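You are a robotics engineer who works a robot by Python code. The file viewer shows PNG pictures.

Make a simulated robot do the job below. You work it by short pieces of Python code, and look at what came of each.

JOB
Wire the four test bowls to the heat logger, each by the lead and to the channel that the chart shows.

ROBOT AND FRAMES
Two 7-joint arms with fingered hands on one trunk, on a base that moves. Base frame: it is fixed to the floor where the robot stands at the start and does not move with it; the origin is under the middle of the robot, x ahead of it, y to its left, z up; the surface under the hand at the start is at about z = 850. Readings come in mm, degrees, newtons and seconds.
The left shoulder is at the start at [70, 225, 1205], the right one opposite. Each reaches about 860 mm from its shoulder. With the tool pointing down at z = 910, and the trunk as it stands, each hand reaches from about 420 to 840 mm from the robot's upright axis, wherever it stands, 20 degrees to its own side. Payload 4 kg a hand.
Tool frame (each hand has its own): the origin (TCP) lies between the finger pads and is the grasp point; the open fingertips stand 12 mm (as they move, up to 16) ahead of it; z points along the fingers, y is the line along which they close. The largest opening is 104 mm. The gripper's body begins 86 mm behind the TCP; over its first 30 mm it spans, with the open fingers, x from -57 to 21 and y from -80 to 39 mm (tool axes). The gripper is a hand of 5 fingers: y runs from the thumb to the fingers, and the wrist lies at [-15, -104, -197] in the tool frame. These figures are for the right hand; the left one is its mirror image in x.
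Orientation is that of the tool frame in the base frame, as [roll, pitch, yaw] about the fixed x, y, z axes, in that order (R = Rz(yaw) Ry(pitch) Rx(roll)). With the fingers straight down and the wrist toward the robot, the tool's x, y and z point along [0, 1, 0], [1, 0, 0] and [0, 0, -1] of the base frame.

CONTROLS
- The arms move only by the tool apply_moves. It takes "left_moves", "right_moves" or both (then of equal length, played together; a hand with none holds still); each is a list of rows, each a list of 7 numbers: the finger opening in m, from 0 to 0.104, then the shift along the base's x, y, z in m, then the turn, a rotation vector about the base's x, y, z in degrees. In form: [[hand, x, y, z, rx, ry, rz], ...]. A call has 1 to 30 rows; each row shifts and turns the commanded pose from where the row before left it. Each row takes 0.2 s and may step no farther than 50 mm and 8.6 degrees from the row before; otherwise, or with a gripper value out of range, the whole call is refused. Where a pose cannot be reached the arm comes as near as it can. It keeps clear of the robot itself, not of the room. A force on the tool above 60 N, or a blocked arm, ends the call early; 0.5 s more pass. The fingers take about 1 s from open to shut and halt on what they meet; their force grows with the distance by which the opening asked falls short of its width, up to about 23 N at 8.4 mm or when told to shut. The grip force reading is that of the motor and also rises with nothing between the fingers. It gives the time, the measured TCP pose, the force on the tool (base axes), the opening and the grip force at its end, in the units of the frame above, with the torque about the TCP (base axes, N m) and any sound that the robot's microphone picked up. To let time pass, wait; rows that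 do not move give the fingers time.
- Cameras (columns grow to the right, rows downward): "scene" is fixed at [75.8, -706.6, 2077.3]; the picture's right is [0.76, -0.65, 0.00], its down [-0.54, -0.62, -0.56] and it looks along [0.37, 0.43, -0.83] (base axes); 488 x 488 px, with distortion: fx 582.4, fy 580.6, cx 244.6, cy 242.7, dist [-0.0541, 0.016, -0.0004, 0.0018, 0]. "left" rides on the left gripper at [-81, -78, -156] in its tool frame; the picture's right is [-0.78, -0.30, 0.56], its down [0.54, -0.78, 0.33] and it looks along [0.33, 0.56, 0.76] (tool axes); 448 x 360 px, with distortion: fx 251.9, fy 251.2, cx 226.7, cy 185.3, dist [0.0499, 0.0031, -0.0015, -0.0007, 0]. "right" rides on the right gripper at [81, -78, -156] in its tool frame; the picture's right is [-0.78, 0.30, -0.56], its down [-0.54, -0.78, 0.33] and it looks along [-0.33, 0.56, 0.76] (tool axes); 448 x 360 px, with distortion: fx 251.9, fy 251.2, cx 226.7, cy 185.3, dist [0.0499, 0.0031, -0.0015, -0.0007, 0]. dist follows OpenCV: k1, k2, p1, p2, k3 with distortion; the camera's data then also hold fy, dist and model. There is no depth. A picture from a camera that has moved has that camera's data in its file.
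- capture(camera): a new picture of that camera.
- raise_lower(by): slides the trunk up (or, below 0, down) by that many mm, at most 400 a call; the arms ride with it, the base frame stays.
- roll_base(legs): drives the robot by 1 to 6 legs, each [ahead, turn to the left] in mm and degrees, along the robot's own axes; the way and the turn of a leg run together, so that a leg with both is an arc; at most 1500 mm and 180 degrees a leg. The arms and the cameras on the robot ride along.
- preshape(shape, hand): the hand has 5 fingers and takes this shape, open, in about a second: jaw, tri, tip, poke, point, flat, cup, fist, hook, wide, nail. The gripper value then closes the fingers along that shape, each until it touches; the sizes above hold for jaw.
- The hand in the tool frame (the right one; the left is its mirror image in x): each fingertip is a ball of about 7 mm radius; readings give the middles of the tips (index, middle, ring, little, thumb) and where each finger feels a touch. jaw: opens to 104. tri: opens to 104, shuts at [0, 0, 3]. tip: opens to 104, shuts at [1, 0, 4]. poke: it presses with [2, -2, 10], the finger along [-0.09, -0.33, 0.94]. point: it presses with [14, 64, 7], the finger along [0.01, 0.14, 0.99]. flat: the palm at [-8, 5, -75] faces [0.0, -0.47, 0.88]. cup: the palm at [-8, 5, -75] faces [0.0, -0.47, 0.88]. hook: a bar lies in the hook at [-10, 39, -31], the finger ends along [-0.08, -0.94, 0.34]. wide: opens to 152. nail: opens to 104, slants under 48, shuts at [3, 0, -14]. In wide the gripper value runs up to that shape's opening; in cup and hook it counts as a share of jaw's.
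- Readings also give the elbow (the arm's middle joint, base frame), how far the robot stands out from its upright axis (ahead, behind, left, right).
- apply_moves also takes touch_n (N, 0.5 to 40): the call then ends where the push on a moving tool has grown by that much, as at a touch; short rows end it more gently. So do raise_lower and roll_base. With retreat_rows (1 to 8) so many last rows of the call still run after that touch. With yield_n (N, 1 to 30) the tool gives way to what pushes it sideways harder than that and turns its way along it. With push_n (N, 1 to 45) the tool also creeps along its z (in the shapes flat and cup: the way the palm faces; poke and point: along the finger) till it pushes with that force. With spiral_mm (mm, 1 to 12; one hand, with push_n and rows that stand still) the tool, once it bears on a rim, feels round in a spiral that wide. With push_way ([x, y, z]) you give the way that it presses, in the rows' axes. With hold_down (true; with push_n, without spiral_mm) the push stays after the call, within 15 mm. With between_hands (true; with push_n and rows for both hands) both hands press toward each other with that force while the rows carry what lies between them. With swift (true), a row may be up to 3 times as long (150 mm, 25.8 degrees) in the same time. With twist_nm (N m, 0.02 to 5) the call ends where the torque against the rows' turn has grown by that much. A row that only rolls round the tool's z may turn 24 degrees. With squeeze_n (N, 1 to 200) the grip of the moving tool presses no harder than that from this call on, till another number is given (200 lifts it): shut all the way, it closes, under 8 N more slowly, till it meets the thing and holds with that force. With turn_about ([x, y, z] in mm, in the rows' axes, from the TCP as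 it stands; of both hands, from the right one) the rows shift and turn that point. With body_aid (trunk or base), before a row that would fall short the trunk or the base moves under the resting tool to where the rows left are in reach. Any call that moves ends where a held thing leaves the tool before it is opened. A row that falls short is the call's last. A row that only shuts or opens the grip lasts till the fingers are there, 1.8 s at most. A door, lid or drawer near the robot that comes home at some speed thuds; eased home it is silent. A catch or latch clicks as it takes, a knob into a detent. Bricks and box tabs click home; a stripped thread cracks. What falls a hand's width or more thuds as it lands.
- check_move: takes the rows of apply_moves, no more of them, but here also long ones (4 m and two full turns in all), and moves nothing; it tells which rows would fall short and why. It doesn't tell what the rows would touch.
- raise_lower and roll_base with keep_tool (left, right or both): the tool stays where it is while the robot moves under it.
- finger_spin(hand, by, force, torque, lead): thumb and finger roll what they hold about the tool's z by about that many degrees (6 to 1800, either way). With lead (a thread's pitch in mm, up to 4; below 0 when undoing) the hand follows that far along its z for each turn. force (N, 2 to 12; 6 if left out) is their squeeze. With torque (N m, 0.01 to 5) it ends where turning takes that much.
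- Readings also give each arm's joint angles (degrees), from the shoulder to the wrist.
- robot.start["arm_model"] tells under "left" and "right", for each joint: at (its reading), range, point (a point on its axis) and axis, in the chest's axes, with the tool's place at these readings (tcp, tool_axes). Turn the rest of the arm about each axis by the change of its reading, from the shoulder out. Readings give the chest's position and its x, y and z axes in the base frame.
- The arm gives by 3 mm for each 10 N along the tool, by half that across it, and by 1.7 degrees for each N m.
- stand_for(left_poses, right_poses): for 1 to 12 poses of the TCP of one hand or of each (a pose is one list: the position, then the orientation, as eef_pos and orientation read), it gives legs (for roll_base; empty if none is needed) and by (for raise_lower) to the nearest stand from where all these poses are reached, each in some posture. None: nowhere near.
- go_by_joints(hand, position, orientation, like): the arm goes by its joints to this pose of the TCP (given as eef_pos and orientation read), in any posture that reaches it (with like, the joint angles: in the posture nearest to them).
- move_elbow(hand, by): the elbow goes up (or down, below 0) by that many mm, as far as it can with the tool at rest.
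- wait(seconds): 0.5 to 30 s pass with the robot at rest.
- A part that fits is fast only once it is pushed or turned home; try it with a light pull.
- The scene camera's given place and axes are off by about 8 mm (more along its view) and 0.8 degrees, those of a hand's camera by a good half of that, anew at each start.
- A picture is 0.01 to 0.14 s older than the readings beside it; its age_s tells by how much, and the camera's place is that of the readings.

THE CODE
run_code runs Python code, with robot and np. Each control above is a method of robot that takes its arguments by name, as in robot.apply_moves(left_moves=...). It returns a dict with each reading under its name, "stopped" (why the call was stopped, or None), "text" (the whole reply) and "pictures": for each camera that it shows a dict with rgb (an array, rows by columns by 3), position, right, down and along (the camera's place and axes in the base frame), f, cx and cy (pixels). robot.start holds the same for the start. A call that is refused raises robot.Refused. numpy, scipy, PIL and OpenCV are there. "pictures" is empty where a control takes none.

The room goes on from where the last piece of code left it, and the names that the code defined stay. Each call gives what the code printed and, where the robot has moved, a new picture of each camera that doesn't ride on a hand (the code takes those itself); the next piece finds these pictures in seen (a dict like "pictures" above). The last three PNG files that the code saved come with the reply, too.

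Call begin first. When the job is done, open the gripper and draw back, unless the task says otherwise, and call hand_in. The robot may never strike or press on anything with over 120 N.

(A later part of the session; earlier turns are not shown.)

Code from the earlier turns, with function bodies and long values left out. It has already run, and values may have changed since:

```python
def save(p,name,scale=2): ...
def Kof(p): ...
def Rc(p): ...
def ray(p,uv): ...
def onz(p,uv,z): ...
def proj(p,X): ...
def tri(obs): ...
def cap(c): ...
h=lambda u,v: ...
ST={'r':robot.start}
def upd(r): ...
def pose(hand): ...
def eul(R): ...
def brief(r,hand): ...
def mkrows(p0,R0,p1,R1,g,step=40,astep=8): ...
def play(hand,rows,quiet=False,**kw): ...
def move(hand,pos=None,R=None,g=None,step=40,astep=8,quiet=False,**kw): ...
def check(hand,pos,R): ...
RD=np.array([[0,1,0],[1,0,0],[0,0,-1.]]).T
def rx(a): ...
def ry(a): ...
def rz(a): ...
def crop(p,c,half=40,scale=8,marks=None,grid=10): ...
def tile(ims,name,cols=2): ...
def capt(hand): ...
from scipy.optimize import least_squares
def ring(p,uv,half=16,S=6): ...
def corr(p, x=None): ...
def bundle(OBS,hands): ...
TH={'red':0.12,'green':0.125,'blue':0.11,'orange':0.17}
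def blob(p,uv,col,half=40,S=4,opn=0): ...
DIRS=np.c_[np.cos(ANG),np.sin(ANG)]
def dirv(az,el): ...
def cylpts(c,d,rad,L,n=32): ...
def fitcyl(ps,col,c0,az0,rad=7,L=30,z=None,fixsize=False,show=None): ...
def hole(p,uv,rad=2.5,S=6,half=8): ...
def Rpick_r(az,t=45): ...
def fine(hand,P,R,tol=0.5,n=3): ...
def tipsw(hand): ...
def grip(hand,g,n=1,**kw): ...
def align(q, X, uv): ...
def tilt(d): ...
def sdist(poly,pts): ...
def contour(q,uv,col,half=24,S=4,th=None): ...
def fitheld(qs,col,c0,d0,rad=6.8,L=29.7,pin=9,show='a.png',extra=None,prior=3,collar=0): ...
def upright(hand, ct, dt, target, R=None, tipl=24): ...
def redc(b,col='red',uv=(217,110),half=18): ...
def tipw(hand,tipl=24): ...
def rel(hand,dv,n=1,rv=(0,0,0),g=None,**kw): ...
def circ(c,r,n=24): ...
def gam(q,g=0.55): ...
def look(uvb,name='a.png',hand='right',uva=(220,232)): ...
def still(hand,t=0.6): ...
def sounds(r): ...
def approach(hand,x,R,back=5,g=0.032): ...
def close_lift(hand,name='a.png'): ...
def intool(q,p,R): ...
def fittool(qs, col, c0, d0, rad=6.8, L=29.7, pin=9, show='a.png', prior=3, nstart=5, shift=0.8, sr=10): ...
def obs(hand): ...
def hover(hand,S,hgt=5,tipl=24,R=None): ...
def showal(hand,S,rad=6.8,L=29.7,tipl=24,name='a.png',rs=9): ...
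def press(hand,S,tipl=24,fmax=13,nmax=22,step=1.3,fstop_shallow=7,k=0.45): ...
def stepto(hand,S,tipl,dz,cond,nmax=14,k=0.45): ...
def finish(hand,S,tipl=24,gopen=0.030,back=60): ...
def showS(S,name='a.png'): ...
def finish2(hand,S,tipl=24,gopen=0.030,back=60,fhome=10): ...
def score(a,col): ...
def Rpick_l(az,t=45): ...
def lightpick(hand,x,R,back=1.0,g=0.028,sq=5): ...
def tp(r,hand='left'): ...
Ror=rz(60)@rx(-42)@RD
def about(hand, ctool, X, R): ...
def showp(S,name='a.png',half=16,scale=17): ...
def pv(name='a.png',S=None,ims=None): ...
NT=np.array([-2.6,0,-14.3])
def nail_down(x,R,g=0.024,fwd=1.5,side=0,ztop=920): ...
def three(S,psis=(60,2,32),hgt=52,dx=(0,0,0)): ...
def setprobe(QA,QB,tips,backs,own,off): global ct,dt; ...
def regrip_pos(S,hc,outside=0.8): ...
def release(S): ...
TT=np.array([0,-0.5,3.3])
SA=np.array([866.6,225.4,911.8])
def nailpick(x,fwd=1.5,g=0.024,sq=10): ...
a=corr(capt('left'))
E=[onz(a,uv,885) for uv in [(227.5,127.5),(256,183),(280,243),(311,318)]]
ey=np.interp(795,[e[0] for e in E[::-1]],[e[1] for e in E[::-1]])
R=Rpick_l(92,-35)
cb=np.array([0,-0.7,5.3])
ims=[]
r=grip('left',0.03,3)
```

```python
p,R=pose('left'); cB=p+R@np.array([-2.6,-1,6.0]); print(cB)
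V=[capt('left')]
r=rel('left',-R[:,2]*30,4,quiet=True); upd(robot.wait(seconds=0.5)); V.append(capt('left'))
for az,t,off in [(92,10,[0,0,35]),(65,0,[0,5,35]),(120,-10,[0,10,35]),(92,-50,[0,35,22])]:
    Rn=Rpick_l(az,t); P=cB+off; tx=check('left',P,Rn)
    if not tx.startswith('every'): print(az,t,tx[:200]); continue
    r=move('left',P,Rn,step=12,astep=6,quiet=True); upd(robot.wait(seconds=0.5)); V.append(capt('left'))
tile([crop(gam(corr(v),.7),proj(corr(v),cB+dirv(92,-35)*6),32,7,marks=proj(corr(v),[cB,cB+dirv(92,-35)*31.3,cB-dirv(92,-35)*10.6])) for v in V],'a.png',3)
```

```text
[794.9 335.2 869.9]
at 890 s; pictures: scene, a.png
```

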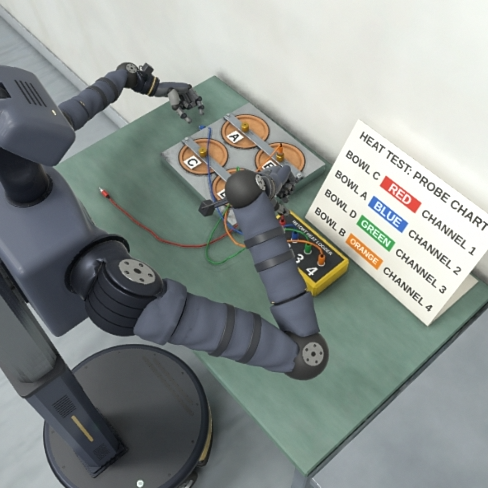

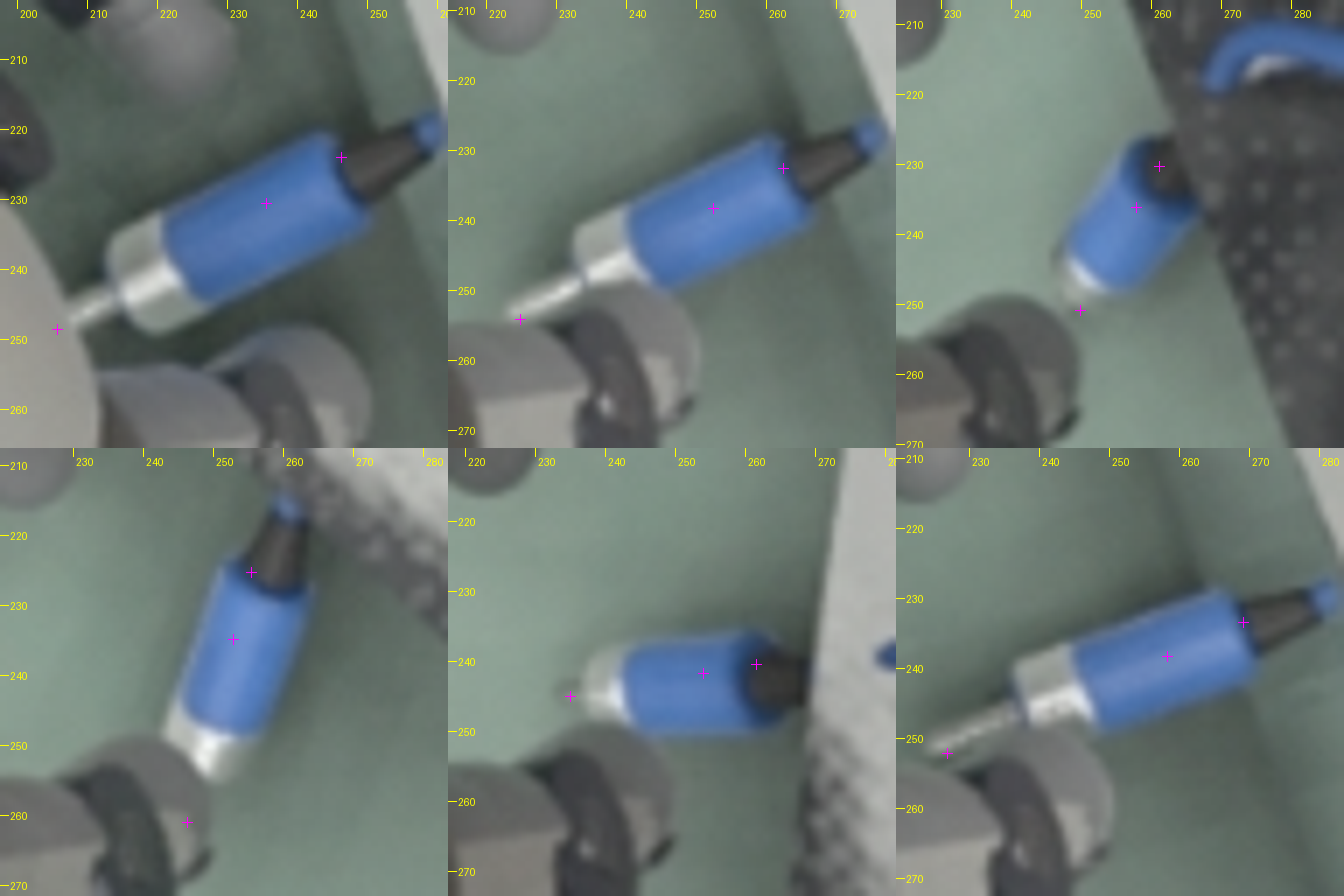

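```python
def fit3(ps,col,c0,az0,el0,rad=5.7,L=21.2,tipz=None,show='a.png',free=False):
    data=[]
    for p in ps:
        q=corr(p); uv=proj(q,c0); b=blob(p,uv,col,opn=13)
        if b is None: continue
        data.append((q,(b@DIRS.T).max(0)))
    def f(x):
        d=dirv(x[3],x[4]); P=cylpts(x[:3],d,x[5],x[6])
        res=[((proj(q,P)@DIRS.T).max(0)-s) for q,s in data]
        if tipz is not None: res.append([((x[:3]+d*31.3)[2]-tipz)*3])
        if not free: res.append([(x[5]-rad)*10,(x[6]-L)*10])
        return np.concatenate(res)
    s=least_squares(f,[*c0,az0,el0,rad,L],loss='soft_l1',f_scale=0.7); e=f(s.x)
    print(col,np.round(s.x,1).tolist(),'tip',s.x[:3]+31.3*dirv(s.x[3],s.x[4]),'rms',[round(float(np.sqrt((e[24*i:24*i+24]**2).mean())),1) for i in range(len(data))])
    if show: tile([crop(gam(q,.7),proj(q,s.x[:3]),30,7,marks=proj(q,cylpts(s.x[:3],dirv(s.x[3],s.x[4]),s.x[5],s.x[6],8))) for q,_ in data],show,3)
    return s.x
print(TH.keys())
x1=fit3(V,'blue',cB,92,-35,free=True,show=None)
x2=fit3(V,'blue',cB,92,-35)
x3=fit3(V,'blue',cB,92,-35,tipz=850.4,show=None)
for i in range(6): fit3(V[:i]+V[i+1:],'blue',cB,92,-35,show=None)
```

```text
dict_keys(['red', 'green', 'blue', 'orange'])
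blue [793.3, 335.6, 870.4, 82.9, -41.6, 5.9, 19.9] tip [796.2 358.8 849.6] rms [0.6, 0.6, 0.9, 0.7, 0.6, 0.8]
blue [793.3, 335.6, 870.3, 82.7, -41.7, 5.7, 21.1] tip [796.3 358.8 849.5] rms [0.7, 0.7, 1.0, 0.8, 0.6, 0.9]
blue [793.3, 335.6, 870.5, 83.5, -40.3, 5.6, 21.1] tip [796.  359.3 850.2] rms [0.7, 0.6, 1.0, 0.8, 0.6, 0.9]
blue [793.4, 335.5, 870.5, 82.8, -41.6, 5.7, 21.2] tip [796.3 358.7 849.8] rms [0.5, 1.0, 0.8, 0.6, 0.8]
blue [793.3, 335.7, 870.1, 82.7, -41.7, 5.7, 21.2] tip [796.3 358.9 849.3] rms [0.6, 1.0, 0.8, 0.6, 0.9]
blue [793.6, 335.4, 869.5, 83.6, -40.9, 5.7, 21.2] tip [796.2 358.9 849. ] rms [0.7, 0.6, 0.6, 0.6, 0.8]
blue [793.3, 335.7, 870.6, 83.2, -41.4, 5.7, 21.2] tip [796.1 359.  850. ] rms [0.8, 0.6, 0.9, 0.6, 0.8]
blue [793.2, 335.7, 870.5, 81.0, -43.0, 5.7, 21.2] tip [796.8 358.3 849.2] rms [0.7, 0.7, 0.8, 0.8, 0.9]
blue [793.0, 335.5, 870.6, 82.4, -42.2, 5.7, 21.2] tip [796.1 358.5 849.6] rms [0.7, 0.7, 0.9, 0.7, 0.6]
at 890 s; pictures: a.png
```

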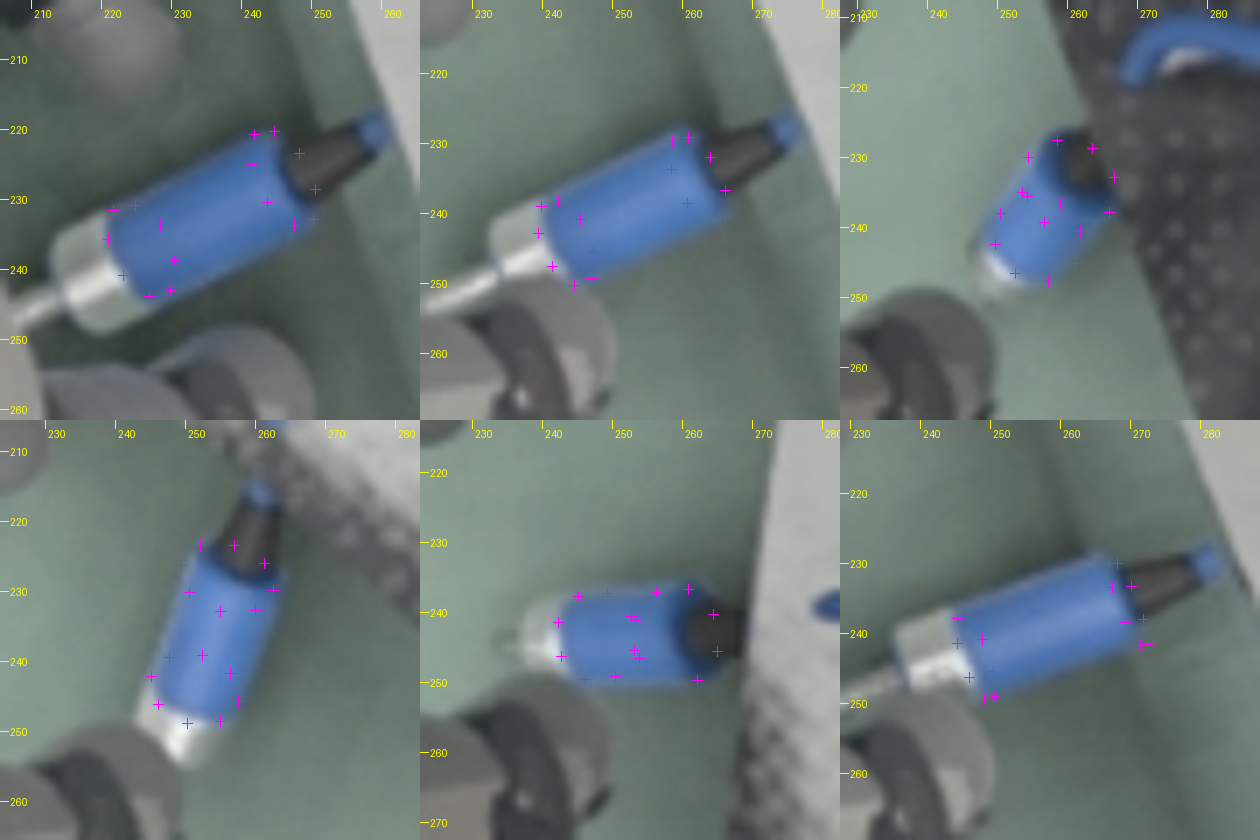

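```python
Q=[corr(v) for v in V]
tT=tri([(Q[1],(223.3,253.6)),(Q[4],(233.6,244.1)),(Q[5],(224.6,251.4))]); print(tT)
bT=tri([(Q[0],(259,220.1)),(Q[1],(274.9,227.6)),(Q[3],(260.6,216.1)),(Q[5],(280.9,230))]); print(bT)
d=tT[0]-bT[0]; L_=np.linalg.norm(d); d/=L_; print(L_,d,np.degrees(np.arctan2(d[1],d[0])),np.degrees(np.arcsin(d[2])))
print('centre',tT[0]-31.3*d, 'on line nearest fit', bT[0]+d*((x2[:3]-bT[0])@d))
```

```text
(array([794.9, 362.4, 851.9]), [array([-0.3,  0.1]), array([ 0.1, -0.2]), array([0.3, 0.1])])
(array([794.1, 316.9, 880.9]), [array([ 0.2, -0.9]), array([-0.8,  0.8]), array([-0.2, -0.5]), array([0.3, 0.5])])
53.984575704338 [ 0.   0.8 -0.5] 89.01525440494508 -32.43556297750404
centre [794.4 336.  868.7] on line nearest fit [794.4 335.  869.4]
at 890 s; pictures: none, as the robot has not moved
```

```python
cB=np.array([794.3,335.9,868.7]); dB=dirv(89,-33); nB=dirv(89,57)
Rg=Rpick_l(89,12); 
r=move('left',cB-Rg@NT-Rg[:,2]*40,Rg,step=12,astep=6,quiet=True)
r=upd(robot.preshape(shape='nail',hand='left')); r=grip('left',0.024,3); tp(r)
def mid(): return tipsw('left')[[0,4]].mean(0)
tgt=cB-1.0*dB+0.6*nB
r=rel('left',tgt-Rg[:,2]*12-mid(),4,touch_n=3); print(mid()-tgt)
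ims=[crop(gam(capt('left'),.7),(225,228),35,6)]
r=rel('left',tgt-mid(),5,touch_n=2.5); tp(r); still('left',0.5); print(mid()-tgt)
q=corr(capt('left')); ims.append(crop(gam(q,.7),(225,228),35,6,marks=proj(q,[cB,cB-10.6*dB,cB+10.6*dB,*tipsw('left')[[0,4]]])))
tile(ims,'a.png')
```

```text
t=896.0 stop=None left pos=[794.8, 332.2, 896.7] ori=[-180.0, -11.6, 89.4] F=[-0.2, 0.6, 0.3] M=[-0.04, 0.03, 0.03] w=23.7 gf=0.1
[-3.0, 19.3, -12.9] [-2.7, -19.4, -15.1] None
t=897.6 stop=None left pos=[793.3, 339.6, 867.8] ori=[-180.0, -11.6, 89.4] F=[0.4, -0.5, -0.3] M=[-0.02, 0.01, 0.04] w=23.4 gf=0.0
[-1.1 -1.4 11.2]
t=899.0 stop=None left pos=[793.8, 340.4, 855.6] ori=[-180.0, -11.6, 89.4] F=[-0.8, 0.4, 0.7] M=[-0.01, 0.0, 0.02] w=23.4 gf=0.1
[-3.0, 19.3, -12.9] [-2.7, -19.4, -15.1] None
t=899.5 stop=None left pos=[793.9, 340.4, 855.3] ori=[-180.0, -11.6, 89.4] F=[-0.1, -0.5, 0.3] M=[0.0, 0.01, 0.0] w=23.4 gf=0.0
[-0.5 -0.6 -1.3]
at 899 s; pictures: scene, a.png
```

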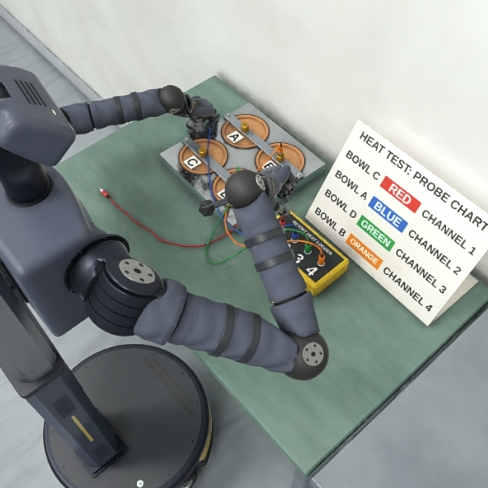

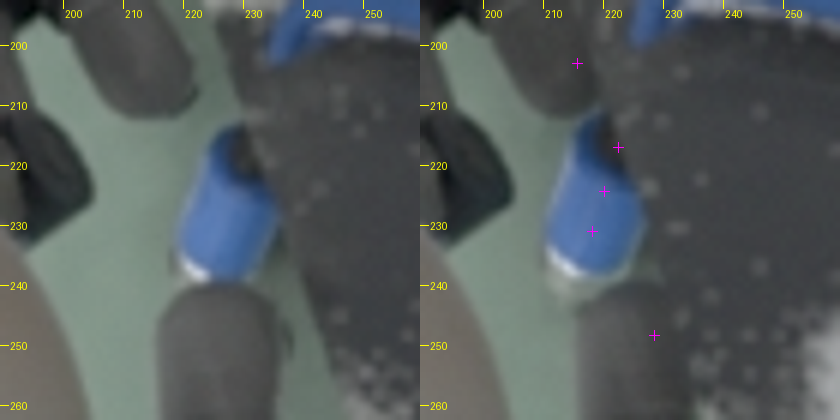

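```python
r=rel('left',nB*1.0+[0.3,0,0],2,quiet=True); still('left',0.5); e=mid()-cB; print('along',e@dB,'n',e@nB,'x',e[0])
ims=[crop(gam(capt('left'),.7),(222,228),30,7)]
r=grip('left',0.0,3,squeeze_n=5); tp(r); ims.append(crop(gam(capt('left'),.7),(222,228),30,7))
def tstat(n=5):
    T=[];F=[]
    for i in range(n):
        r=upd(robot.wait(seconds=0.5)); t=r.get('left_touch')
        if t and t[0] is not None and t[4] is not None: T.append([t[0],t[4]]); F.append([r['left_fingertips'][0],r['left_fingertips'][4]])
    if not T: print('no touch',t); return
    T=np.mean(T,0);F=np.mean(F,0); o=T-F; nn=np.array([.707,0,-.707]); dd=np.array([.707,0,.707])
    print('tips',F.tolist(),'touch-tip: n',o@nn,'d',o@dd,'y',o[:,1],'gf',r['left_grasp_force'],'w',r['left_gripper_width'])
tstat(3); tile(ims,'a.png')
```

```text
t=900.5 stop=None left pos=[794.3, 341.9, 856.2] ori=[-180.0, -11.6, 89.4] F=[0.5, -0.4, 0.4] M=[-0.01, 0.0, -0.03] w=23.4 gf=0.1
along -0.020350185705080515 n 0.7510671504344959 x -0.10871129913653022
t=902.4 stop=None left pos=[794.2, 342.0, 856.2] ori=[-180.0, -11.6, 89.4] F=[0.5, 0.5, 0.0] M=[-0.05, 0.0, 0.02] w=5.7 gf=5.0
[-2.8, 8.9, -12.5] [-1.6, -14.3, -15.3] [[-1.7, 4.1, -11.2], None, None, None, [-0.7, -8.4, -10.8]]
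tips [[-2.7999999999999994, 8.9, -12.5], [-1.6000000000000003, -14.300000000000002, -15.300000000000002]] touch-tip: n [-1.1 -2.6] d [0.9 3.9] y [-4.8  6.3] gf 4.8 w 5.7
at 904 s; pictures: scene, a.png
```

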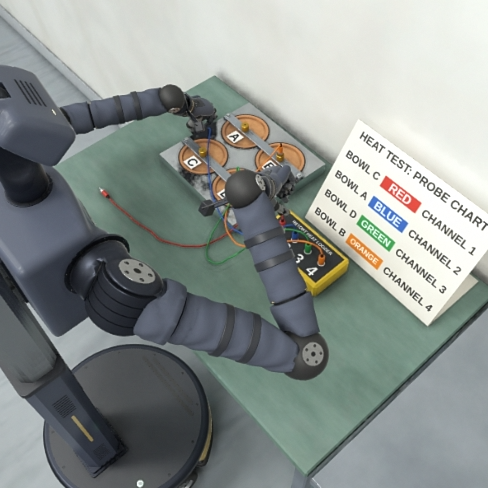

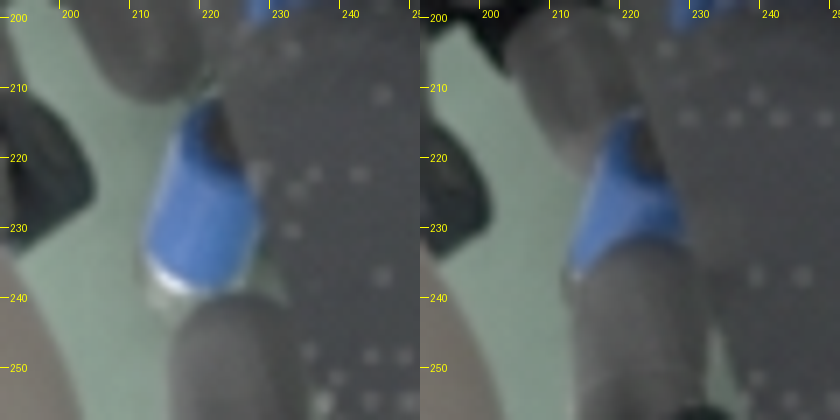

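```python
ims=[]
r=rel('left',[0,2,6],3); tstat(2); ims.append(crop(gam(capt('left'),.7),(222,228),30,7))
r=grip('left',0.0,3,squeeze_n=12); tstat(2); ims.append(crop(gam(capt('left'),.7),(222,228),30,7))
r=grip('left',0.0,3,squeeze_n=18); tstat(4); ims.append(crop(gam(capt('left'),.7),(222,228),30,7))
tile(ims,'a.png',3)
```

```text
t=904.8 stop=None left pos=[794.4, 344.0, 862.3] ori=[179.9, -11.6, 89.4] F=[0.0, 0.1, -0.4] M=[0.0, 0.04, -0.01] w=5.8 gf=4.9
tips [[-2.8, 8.9, -12.5], [-1.6, -14.3, -15.3]] touch-tip: n [-0.4 -2.5] d [1.6 3.5] y [-5.   6.3] gf 5.2 w 5.8
t=906.6 stop=None left pos=[794.3, 344.1, 862.2] ori=[-180.0, -11.6, 89.4] F=[-0.3, 0.0, 0.0] M=[-0.02, 0.02, 0.03] w=3.7 gf=11.3
tips [[-5.2, 8.2, -13.4], [-0.7, -13.5, -14.0]] touch-tip: n [-0.8 -2.1] d [2.9 2. ] y [-4.2  5.5] gf 11.6 w 3.7
t=908.6 stop=None left pos=[794.3, 344.1, 862.2] ori=[-180.0, -11.6, 89.4] F=[0.5, -0.7, -0.4] M=[0.04, 0.0, 0.01] w=3.7 gf=17.7
tips [[-3.6, 8.0, -13.4], [-3.6, -13.6, -15.1]] touch-tip: n [-1.5 -1.6] d [3.4 5.2] y [-3.8  5.7] gf 18.7 w 3.7
at 911 s; pictures: scene, a.png
```

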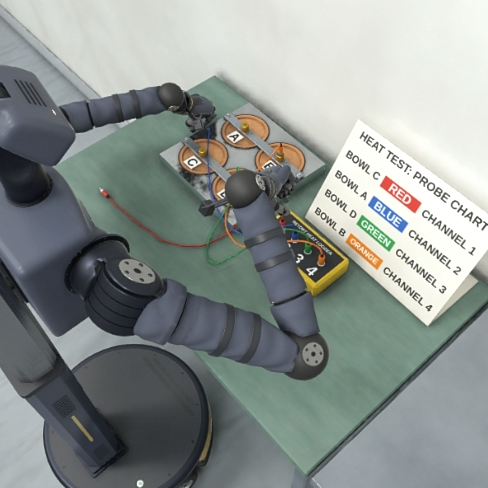

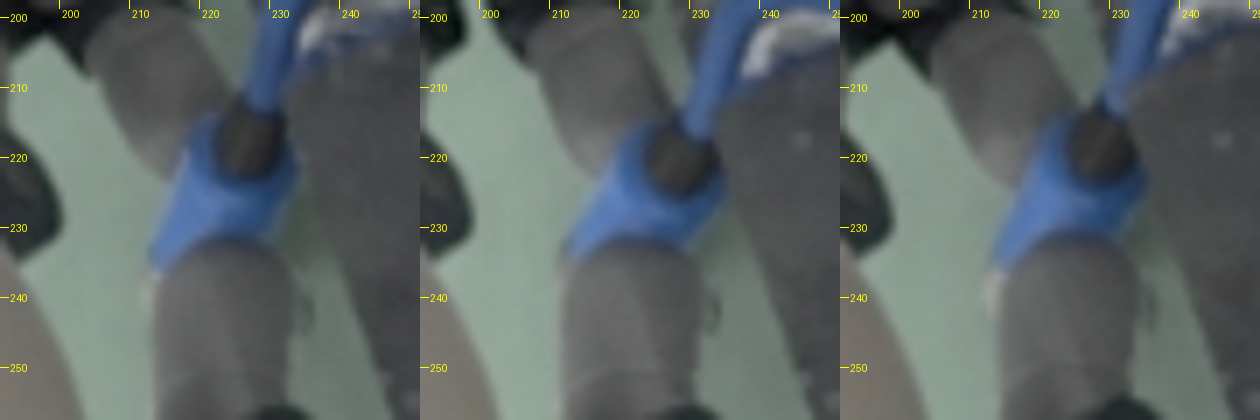

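```python
ims=[]
for i in range(3):
    upd(robot.wait(seconds=3)); tstat(2); ims.append(crop(gam(capt('left'),.7),(222,228),30,7))
tile(ims,'a.png',3)
```

```text
tips [[-3.6, 8.0, -13.4], [-2.1, -13.2, -15.1]] touch-tip: n [-2.1 -2.2] d [4.2 5.5] y [-4.   4.9] gf 17.7 w 3.3
tips [[-3.6, 8.0, -13.4], [-2.1, -13.2, -15.1]] touch-tip: n [-2.7 -1.5] d [4.4 5.1] y [-4.3  5.3] gf 17.7 w 3.3
tips [[-3.6, 8.0, -13.4], [-2.35, -12.95, -14.95]] touch-tip: n [-1.  -2.5] d [3.9 4.9] y [-3.8  4.9] gf 18.2 w 3.5
at 923 s; pictures: scene, a.png
```

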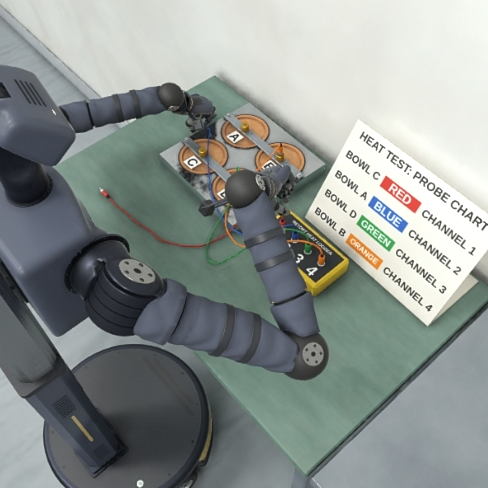

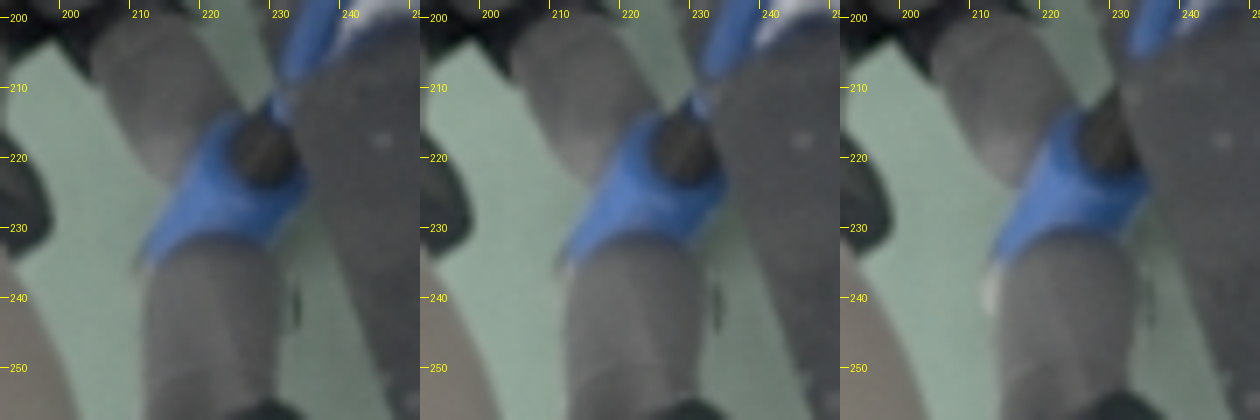

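```python
r=grip('left',0.0,2,squeeze_n=6,quiet=True)
r=rel('left',[0,-0.5,-5.5],4,touch_n=1.8); ims=[crop(gam(capt('left'),.7),(222,228),30,7)]
r=grip('left',0.014,2,quiet=True); s=sounds(r); r=grip('left',0.028,2,quiet=True); print(s+sounds(r)); ims.append(crop(gam(capt('left'),.7),(222,228),30,7))
p,R=pose('left'); r=rel('left',-R[:,2]*50,5,quiet=True)
r=upd(robot.preshape(shape='tip',hand='left')); r=grip('left',0.04,2,quiet=True)
V=[]
for az,t,off in [(89,12,[0,-3,30]),(65,-10,[0,10,35]),(115,-20,[0,15,35]),(90,-45,[0,30,22])]:
    Rn=Rpick_l(az,t); P=cB+off
    r=move('left',P,Rn,step=12,astep=6,quiet=True); upd(robot.wait(seconds=0.5)); V.append(capt('left'))
Q=[corr(v) for v in V]
tile([crop(gam(q,.7),proj(q,cB+dB*6),30,8,marks=proj(q,[cB+dB*31.3,cB-dB*22.7])) for q in Q],'a.png',2); tile(ims,'b.png')
```

```text
t=924.6 stop=None left pos=[793.9, 343.3, 857.1] ori=[-180.0, -11.6, 89.4] F=[0.8, -0.6, -0.2] M=[-0.02, 0.0, -0.04] w=4.4 gf=5.9
[]
at 940 s; pictures: scene, a.png, b.png
```

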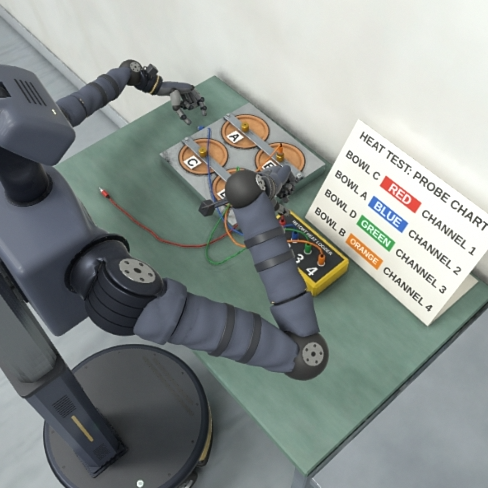

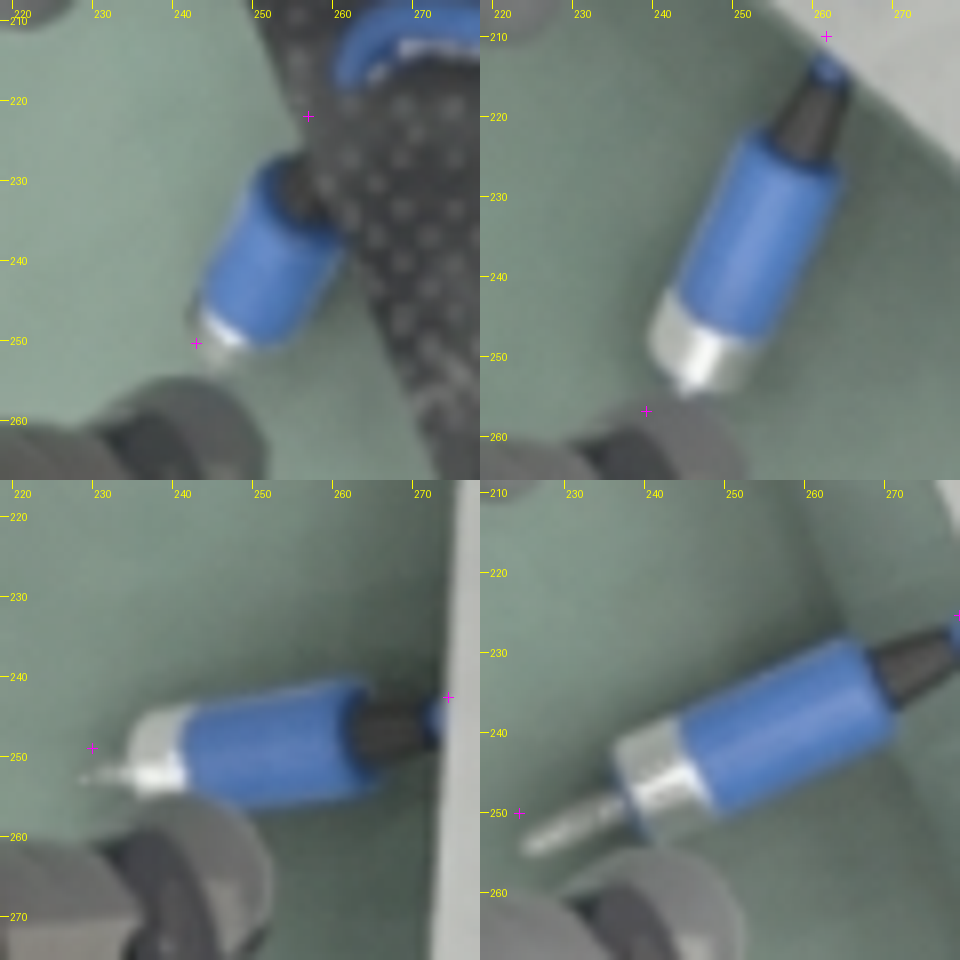

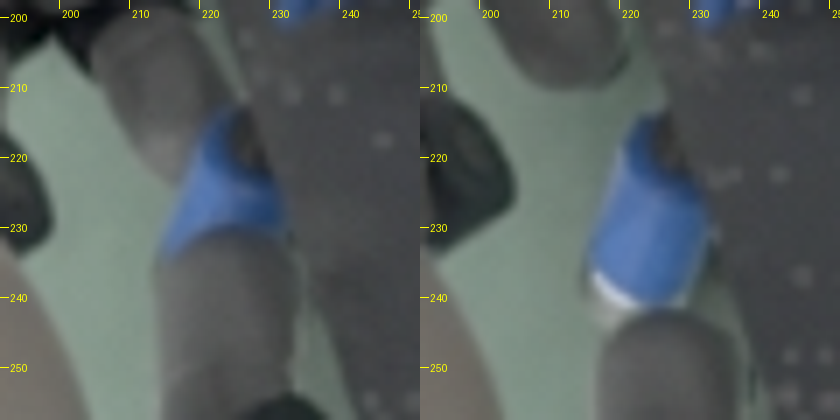

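```python
def fitline(O,c0,az,el,tipz=None):
    def f(x):
        d=dirv(x[3],x[4]); res=[proj(q,x[:3]+s*d)-np.array(uv) for q,s,uv in O]
        if tipz: res.append([((x[:3]+31.3*d)[2]-tipz)*0.7])
        return np.concatenate(res)
    s=least_squares(f,[*c0,az,el]); print(np.round(s.x,1).tolist(),'tip',s.x[:3]+31.3*dirv(*s.x[3:]),np.round(s.fun,1).tolist()); return s.x
O=[(Q[0],-10.6,(255,231.6)),(Q[1],-22.7,(262,214)),(Q[1],-10.6,(258.5,223.4)),(Q[2],31.3,(228.5,252.8)),(Q[2],-22.7,(273.3,245.5)),(Q[2],-10.6,(263.8,247.4)),(Q[3],31.3,(225.1,254.6)),(Q[3],-22.7,(280,227.9)),(Q[3],-10.6,(268.5,233.8))]
x=fitline(O,cB,89,-33,tipz=850.8)
cB=x[:3]; dB=dirv(x[3],x[4]); nB=dirv(x[3],x[4]+90); Rg=Rpick_l(x[3],45+x[4]); print(eul(Rg))
r=move('left',cB-Rg@TT-Rg[:,2]*28,Rg,g=0.026,step=12,astep=6,quiet=True)
tgt=cB-1.5*dB+0.0*nB
r=rel('left',tgt-Rg[:,2]*9-mid(),4,touch_n=3,quiet=True); upd(robot.wait(seconds=0.5))
r=rel('left',tgt-mid(),5,touch_n=2.5,quiet=True); tp(r); still('left',0.5); e=mid()-cB; print('along',e@dB,'n',e@nB,'x',e[0])
q=corr(capt('left')); tile([crop(gam(q,.7),(232,230),35,8,marks=proj(q,[cB,cB-10.6*dB,cB+10.6*dB,*tipsw('left')[[0,4]]]))],'a.png')
```

```text
[791.5, 336.4, 868.2, 91.0, -33.2] tip [791.  362.6 851.1] [-0.5, 0.8, 1.4, -1.9, -0.3, 0.3, 0.8, 0.2, 0.7, -0.1, -1.2, -0.1, -0.0, -0.2, -0.2, 0.1, -1.4, 0.3, 0.2]
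[180.  -11.8  91. ]
[0.1, 19.9, 3.7] [-0.6, -20.1, 3.6] None
t=945.8 stop=None left pos=[790.1, 335.0, 871.8] ori=[179.9, -11.8, 91.0] F=[-0.1, 0.1, 0.2] M=[0.0, 0.01, -0.02] w=25.2 gf=0.1
along -0.6676078889137601 n -0.49314970040009654 x -1.4614439520032647
at 946 s; pictures: scene, a.png
```

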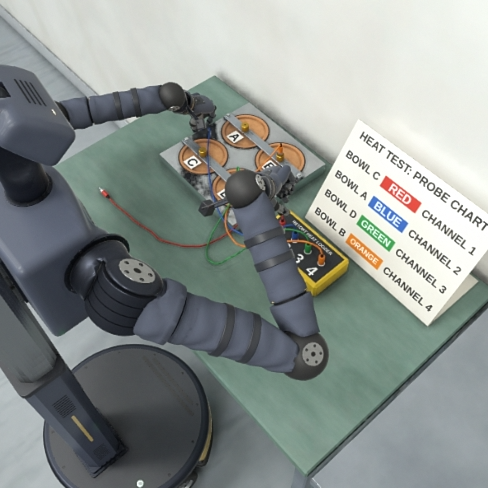

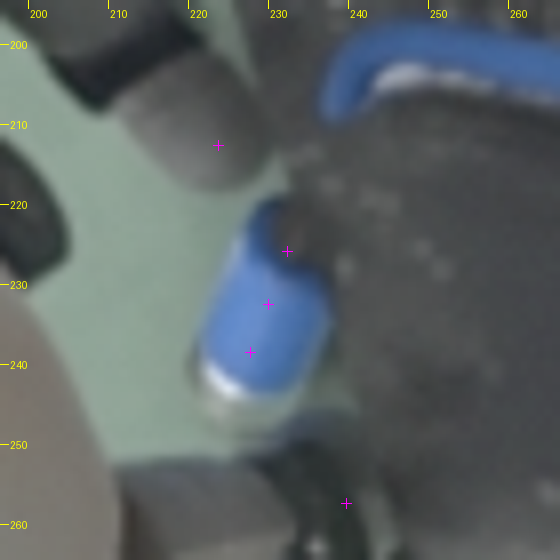

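```python
def own(c=(232,230)): return crop(gam(capt('left'),.7),c,30,7)
r=rel('left',[1.0,0,0.2],2,quiet=True); upd(robot.wait(seconds=0.5)); e=mid()-cB; print('along',e@dB,'n',e@nB,'x',e[0])
r=grip('left',0.0,3,squeeze_n=5); tstat(3); ims=[own()]
r=rel('left',[0,3,8],3); tstat(2); ims.append(own())
r=grip('left',0.0,3,squeeze_n=12); tstat(2); ims.append(own())
upd(robot.wait(seconds=4)); tstat(2); ims.append(own())
upd(robot.wait(seconds=4)); tstat(2); ims.append(own())
tile(ims,'a.png',3)
```

```text
along -0.5320696439566294 n -0.5240512600496777 x -1.261443952003333
t=948.8 stop=None left pos=[790.3, 335.3, 871.6] ori=[179.9, -11.8, 91.0] F=[0.3, 0.7, -0.7] M=[-0.03, -0.01, -0.03] w=4.8 gf=5.5
tips [[-2.1, 9.4, 5.3], [0.4000000000000001, -12.4, 3.2999999999999994]] touch-tip: n [ 1.6 -1.2] d [ 0.  -0.6] y [-4.6  5.7] gf 5.1 w 4.7
t=951.2 stop=None left pos=[790.8, 338.2, 880.0] ori=[179.9, -11.8, 91.0] F=[0.1, -0.3, 0.2] M=[-0.03, 0.02, 0.01] w=4.5 gf=5.4
tips [[-2.1, 9.4, 5.3], [-0.35000000000000003, -12.75, 3.05]] touch-tip: n [ 2.  -1.1] d [-0.6  0. ] y [-4.2  5.5] gf 4.5 w 5.2
t=953.0 stop=None left pos=[790.9, 338.1, 879.9] ori=[179.9, -11.8, 91.0] F=[-0.1, 0.6, -0.6] M=[0.0, 0.01, 0.0] w=3.4 gf=11.9
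tips [[-6.9, 7.9, 4.8], [-1.2, -11.5, 2.75]] touch-tip: n [ 1.6 -2.1] d [ 0.7 -0.9] y [-3.4  4.5] gf 11.9 w 2.8
tips [[-6.9, 7.9, 4.8], [-2.6, -12.0, 2.9]] touch-tip: n [ 0.4 -1.6] d [ 0.8 -0.4] y [-4.2  5. ] gf 12.0 w 2.8
tips [[-6.9, 7.9, 4.8], [-2.6, -12.0, 2.9]] touch-tip: n [ 1.1 -1.8] d [ 0.6 -0.1] y [-3.1  4.9] gf 12.3 w 2.8
at 965 s; pictures: scene, a.png
```

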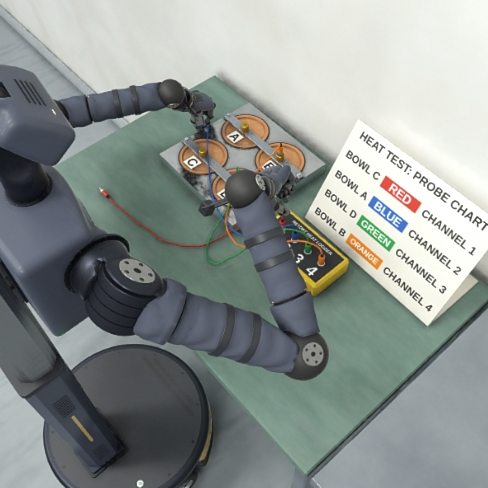

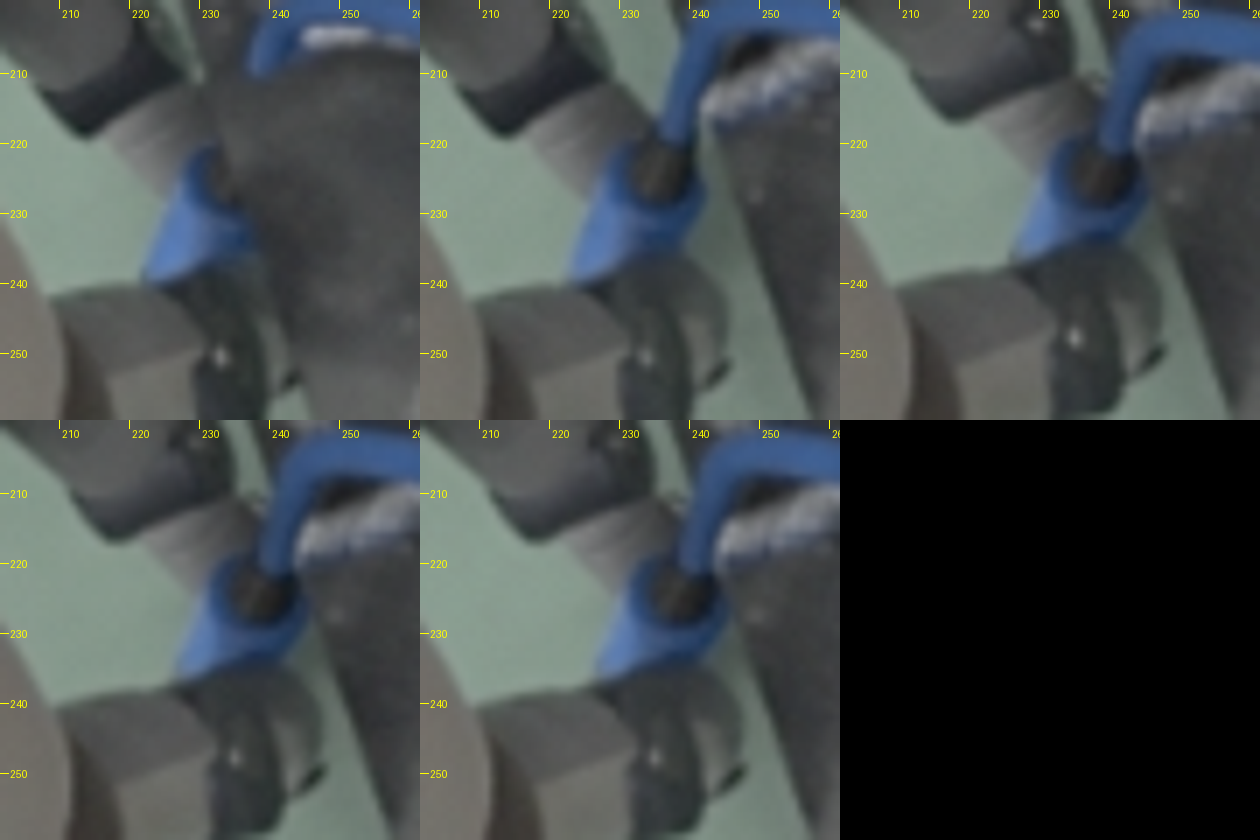

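```python
print(pose('right')[0],eul(pose('right')[1]),eul(Ror))
r=move('right',[720,0,1090],Ror,step=25,astep=5); r=move('right',[785,95,1040],Ror,step=20,astep=5); upd(robot.wait(seconds=0.5))
b=corr(capt('right')); save(gam(b,.8),'a.png',2); print(b['position'],proj(b,SA))
for P in ([820,95,1030],[840,110,1020],[820,130,1010],[800,160,1020],[760,200,1030]): print(P,check('right',P,Ror)[:160].replace('\n',' | '))
```

```text
[ 640.9 -169.8 1101.8] [-179.8   30.2  140.4] [-180.   42.  150.]
t=967.3 stop=None right pos=[719.0, -1.1, 1090.2] ori=[-179.8, 42.1, 150.3] F=[0.2, 0.0, -0.5] M=[0.01, 0.0, -0.04] w=19.2 gf=0.1
t=969.2 stop=None right pos=[786.6, 96.0, 1039.7] ori=[179.9, 42.2, 149.9] F=[-0.7, 0.7, 0.8] M=[-0.02, -0.02, 0.0] w=19.2 gf=0.0
[ 603.3  108.1 1101. ] [168.5 108. ]
[820, 95, 1030] every row is in reach | right fingertips at the last pose, as now bent (base frame): [[831.0, 108.0, 1027.0], [797.0, 104.0, 1071.0], [801.0, 98.0, 1088.0], [804.
[840, 110, 1020] every row is in reach | right fingertips at the last pose, as now bent (base frame): [[851.0, 123.0, 1017.0], [817.0, 119.0, 1061.0], [821.0, 113.0, 1078.0], [824
[820, 130, 1010] every row is in reach | right fingertips at the last pose, as now bent (base frame): [[831.0, 143.0, 1007.0], [797.0, 139.0, 1051.0], [801.0, 133.0, 1068.0], [804
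[800, 160, 1020] every row is in reach | right fingertips at the last pose, as now bent (base frame): [[811.0, 173.0, 1017.0], [777.0, 169.0, 1061.0], [781.0, 163.0, 1078.0], [784
[760, 200, 1030] every row is in reach | right fingertips at the last pose, as now bent (base frame): [[771.0, 213.0, 1027.0], [737.0, 208.0, 1071.0], [741.0, 203.0, 1088.0], [744
at 970 s; pictures: scene, a.png
```

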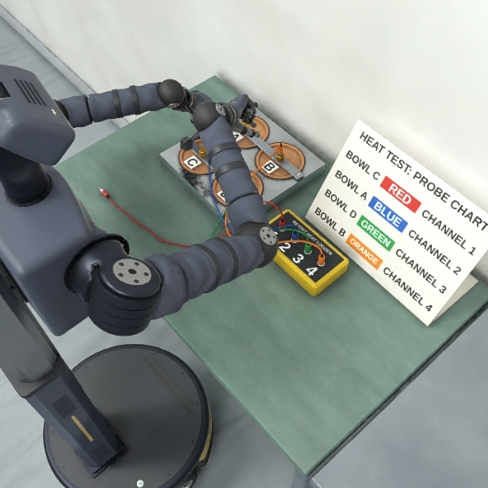

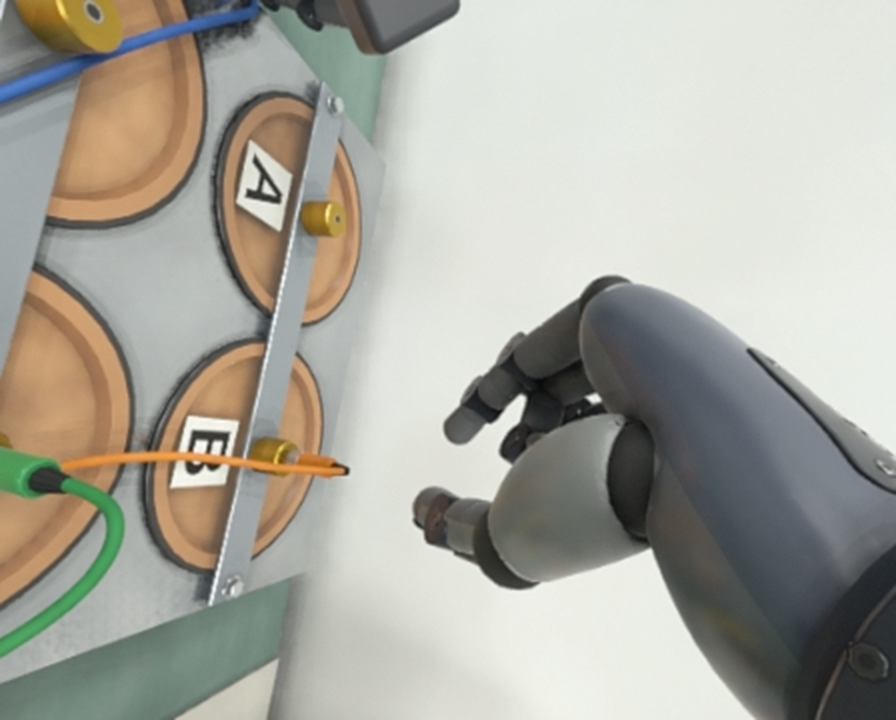

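```python
c0=np.array([-4.0,-2,4.2]); d0=np.array([.707,0,.707])
def wp(X,psi,t,step=10,astep=4):
    Rn=rz(psi)@rx(t)@RD; P=about('left',c0,X,Rn); tx=check('left',P,Rn)
    if not tx.startswith('every'): print('CHECK',tx[:300]); return None
    r=move('left',P,Rn,step=step,astep=astep); tp(r); return r
ims=[]; ok=True
for X,psi,t in [([795,330,925],5,0),([830,285,960],30,-25),([*SA[:2],SA[2]+50],58,-45)]:
    r=wp(X,psi,t); ims.append(crop(gam(capt('left'),.7),(236,226),40,6))
    if r is None or r['stopped'] or r['left_gripper_width']<1.5: break
b=corr(capt('right')); ims.append(crop(gam(b,.8),proj(b,SA+[0,0,35]),40,6))
tile(ims,'a.png',2)
```

```text
t=971.2 stop=None left pos=[798.6, 333.3, 930.4] ori=[179.9, 0.2, 94.8] F=[-0.2, -0.1, -0.1] M=[0.02, -0.02, -0.02] w=2.9 gf=11.7
[-6.9, 7.9, 4.8] [-4.2, -11.7, 2.7] [[-6.2, 5.1, 5.2], None, None, None, [-5.0, -7.7, 4.0]]
t=973.5 stop=None left pos=[827.3, 292.3, 962.3] ori=[180.0, 24.9, 119.9] F=[-0.6, 0.0, 0.8] M=[0.04, -0.03, 0.01] w=2.9 gf=12.4
[-6.9, 7.9, 4.8] [-4.2, -11.7, 2.7] [[-6.5, 4.1, 5.1], None, None, None, [-5.0, -7.5, 4.2]]
t=976.0 stop=None left pos=[863.1, 229.7, 960.5] ori=[-180.0, 45.1, 148.2] F=[1.1, 0.2, -0.8] M=[0.0, -0.01, 0.0] w=2.9 gf=11.6
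[-6.9, 7.9, 4.8] [-4.2, -11.7, 2.7] [[-6.5, 5.6, 5.0], None, None, None, [-5.1, -6.6, 4.2]]
at 976 s; pictures: scene, a.png
```

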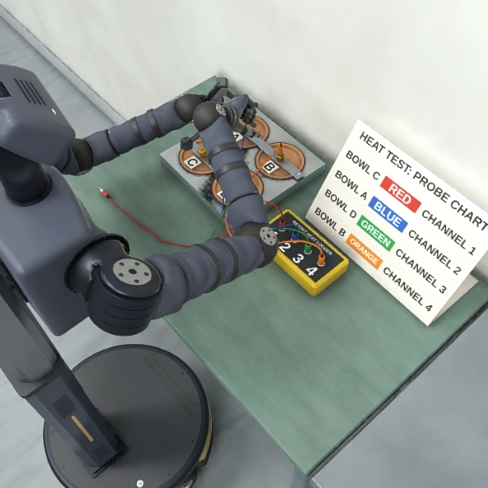

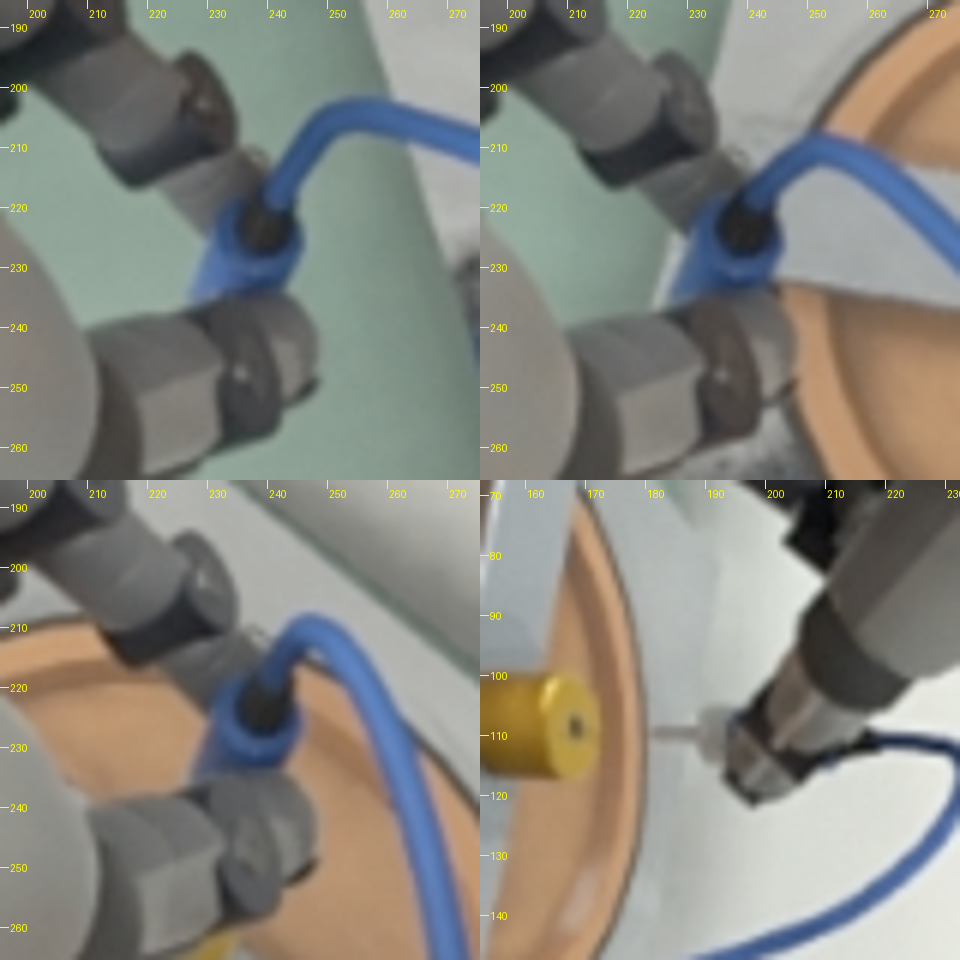

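```python
r=rel('left',[0,0,-11],4,touch_n=2.5); upd(robot.wait(seconds=0.5))
def oppose(S,ang,off=(-81,-130,128)):
    return S+rz(ang)@np.array(off,float), rz(ang)@Ror
W=[corr(capt('right'))]; A0=corr(capt('left'))
for ang in (40,35,30,25):
    P,Rn=oppose(SA,ang); t=check('right',P,Rn); print(ang,P,t[:150].replace('\n',' | '))
    if t.startswith('every'): break
if t.startswith('every'):
    r=move('right',P,Rn,step=15,astep=5); upd(robot.wait(seconds=0.6)); W.append(corr(capt('right')))
tile([crop(gam(q,.8),proj(q,SA+[0,0,28]),30,11,grid=5) for q in W],'a.png',2); print(ST['r']['left_fingertips'])
```

```text
t=977.2 stop=None left pos=[862.2, 230.7, 948.0] ori=[-180.0, 45.2, 148.0] F=[0.7, 0.4, 0.4] M=[0.02, -0.01, -0.01] w=2.9 gf=12.2
40 [ 888.1   73.7 1039.8] every row is in reach | right fingertips at the last pose, as now bent (base frame): [[888.0, 91.0, 1038.0], [865.0, 65.0, 1082.0], [872.0, 64.0, 1098.0
t=980.0 stop=None right pos=[888.5, 73.7, 1037.7] ori=[179.9, 41.7, -170.1] F=[0.0, -0.1, -1.0] M=[0.03, -0.03, -0.01] w=19.2 gf=0.1
[[-7.2, 9.0, 4.4], [8.9, -2.6, -59.0], [25.2, -3.5, -64.5], [36.9, -4.8, -69.7], [-4.2, -11.7, 2.7]]
at 981 s; pictures: scene, a.png
```

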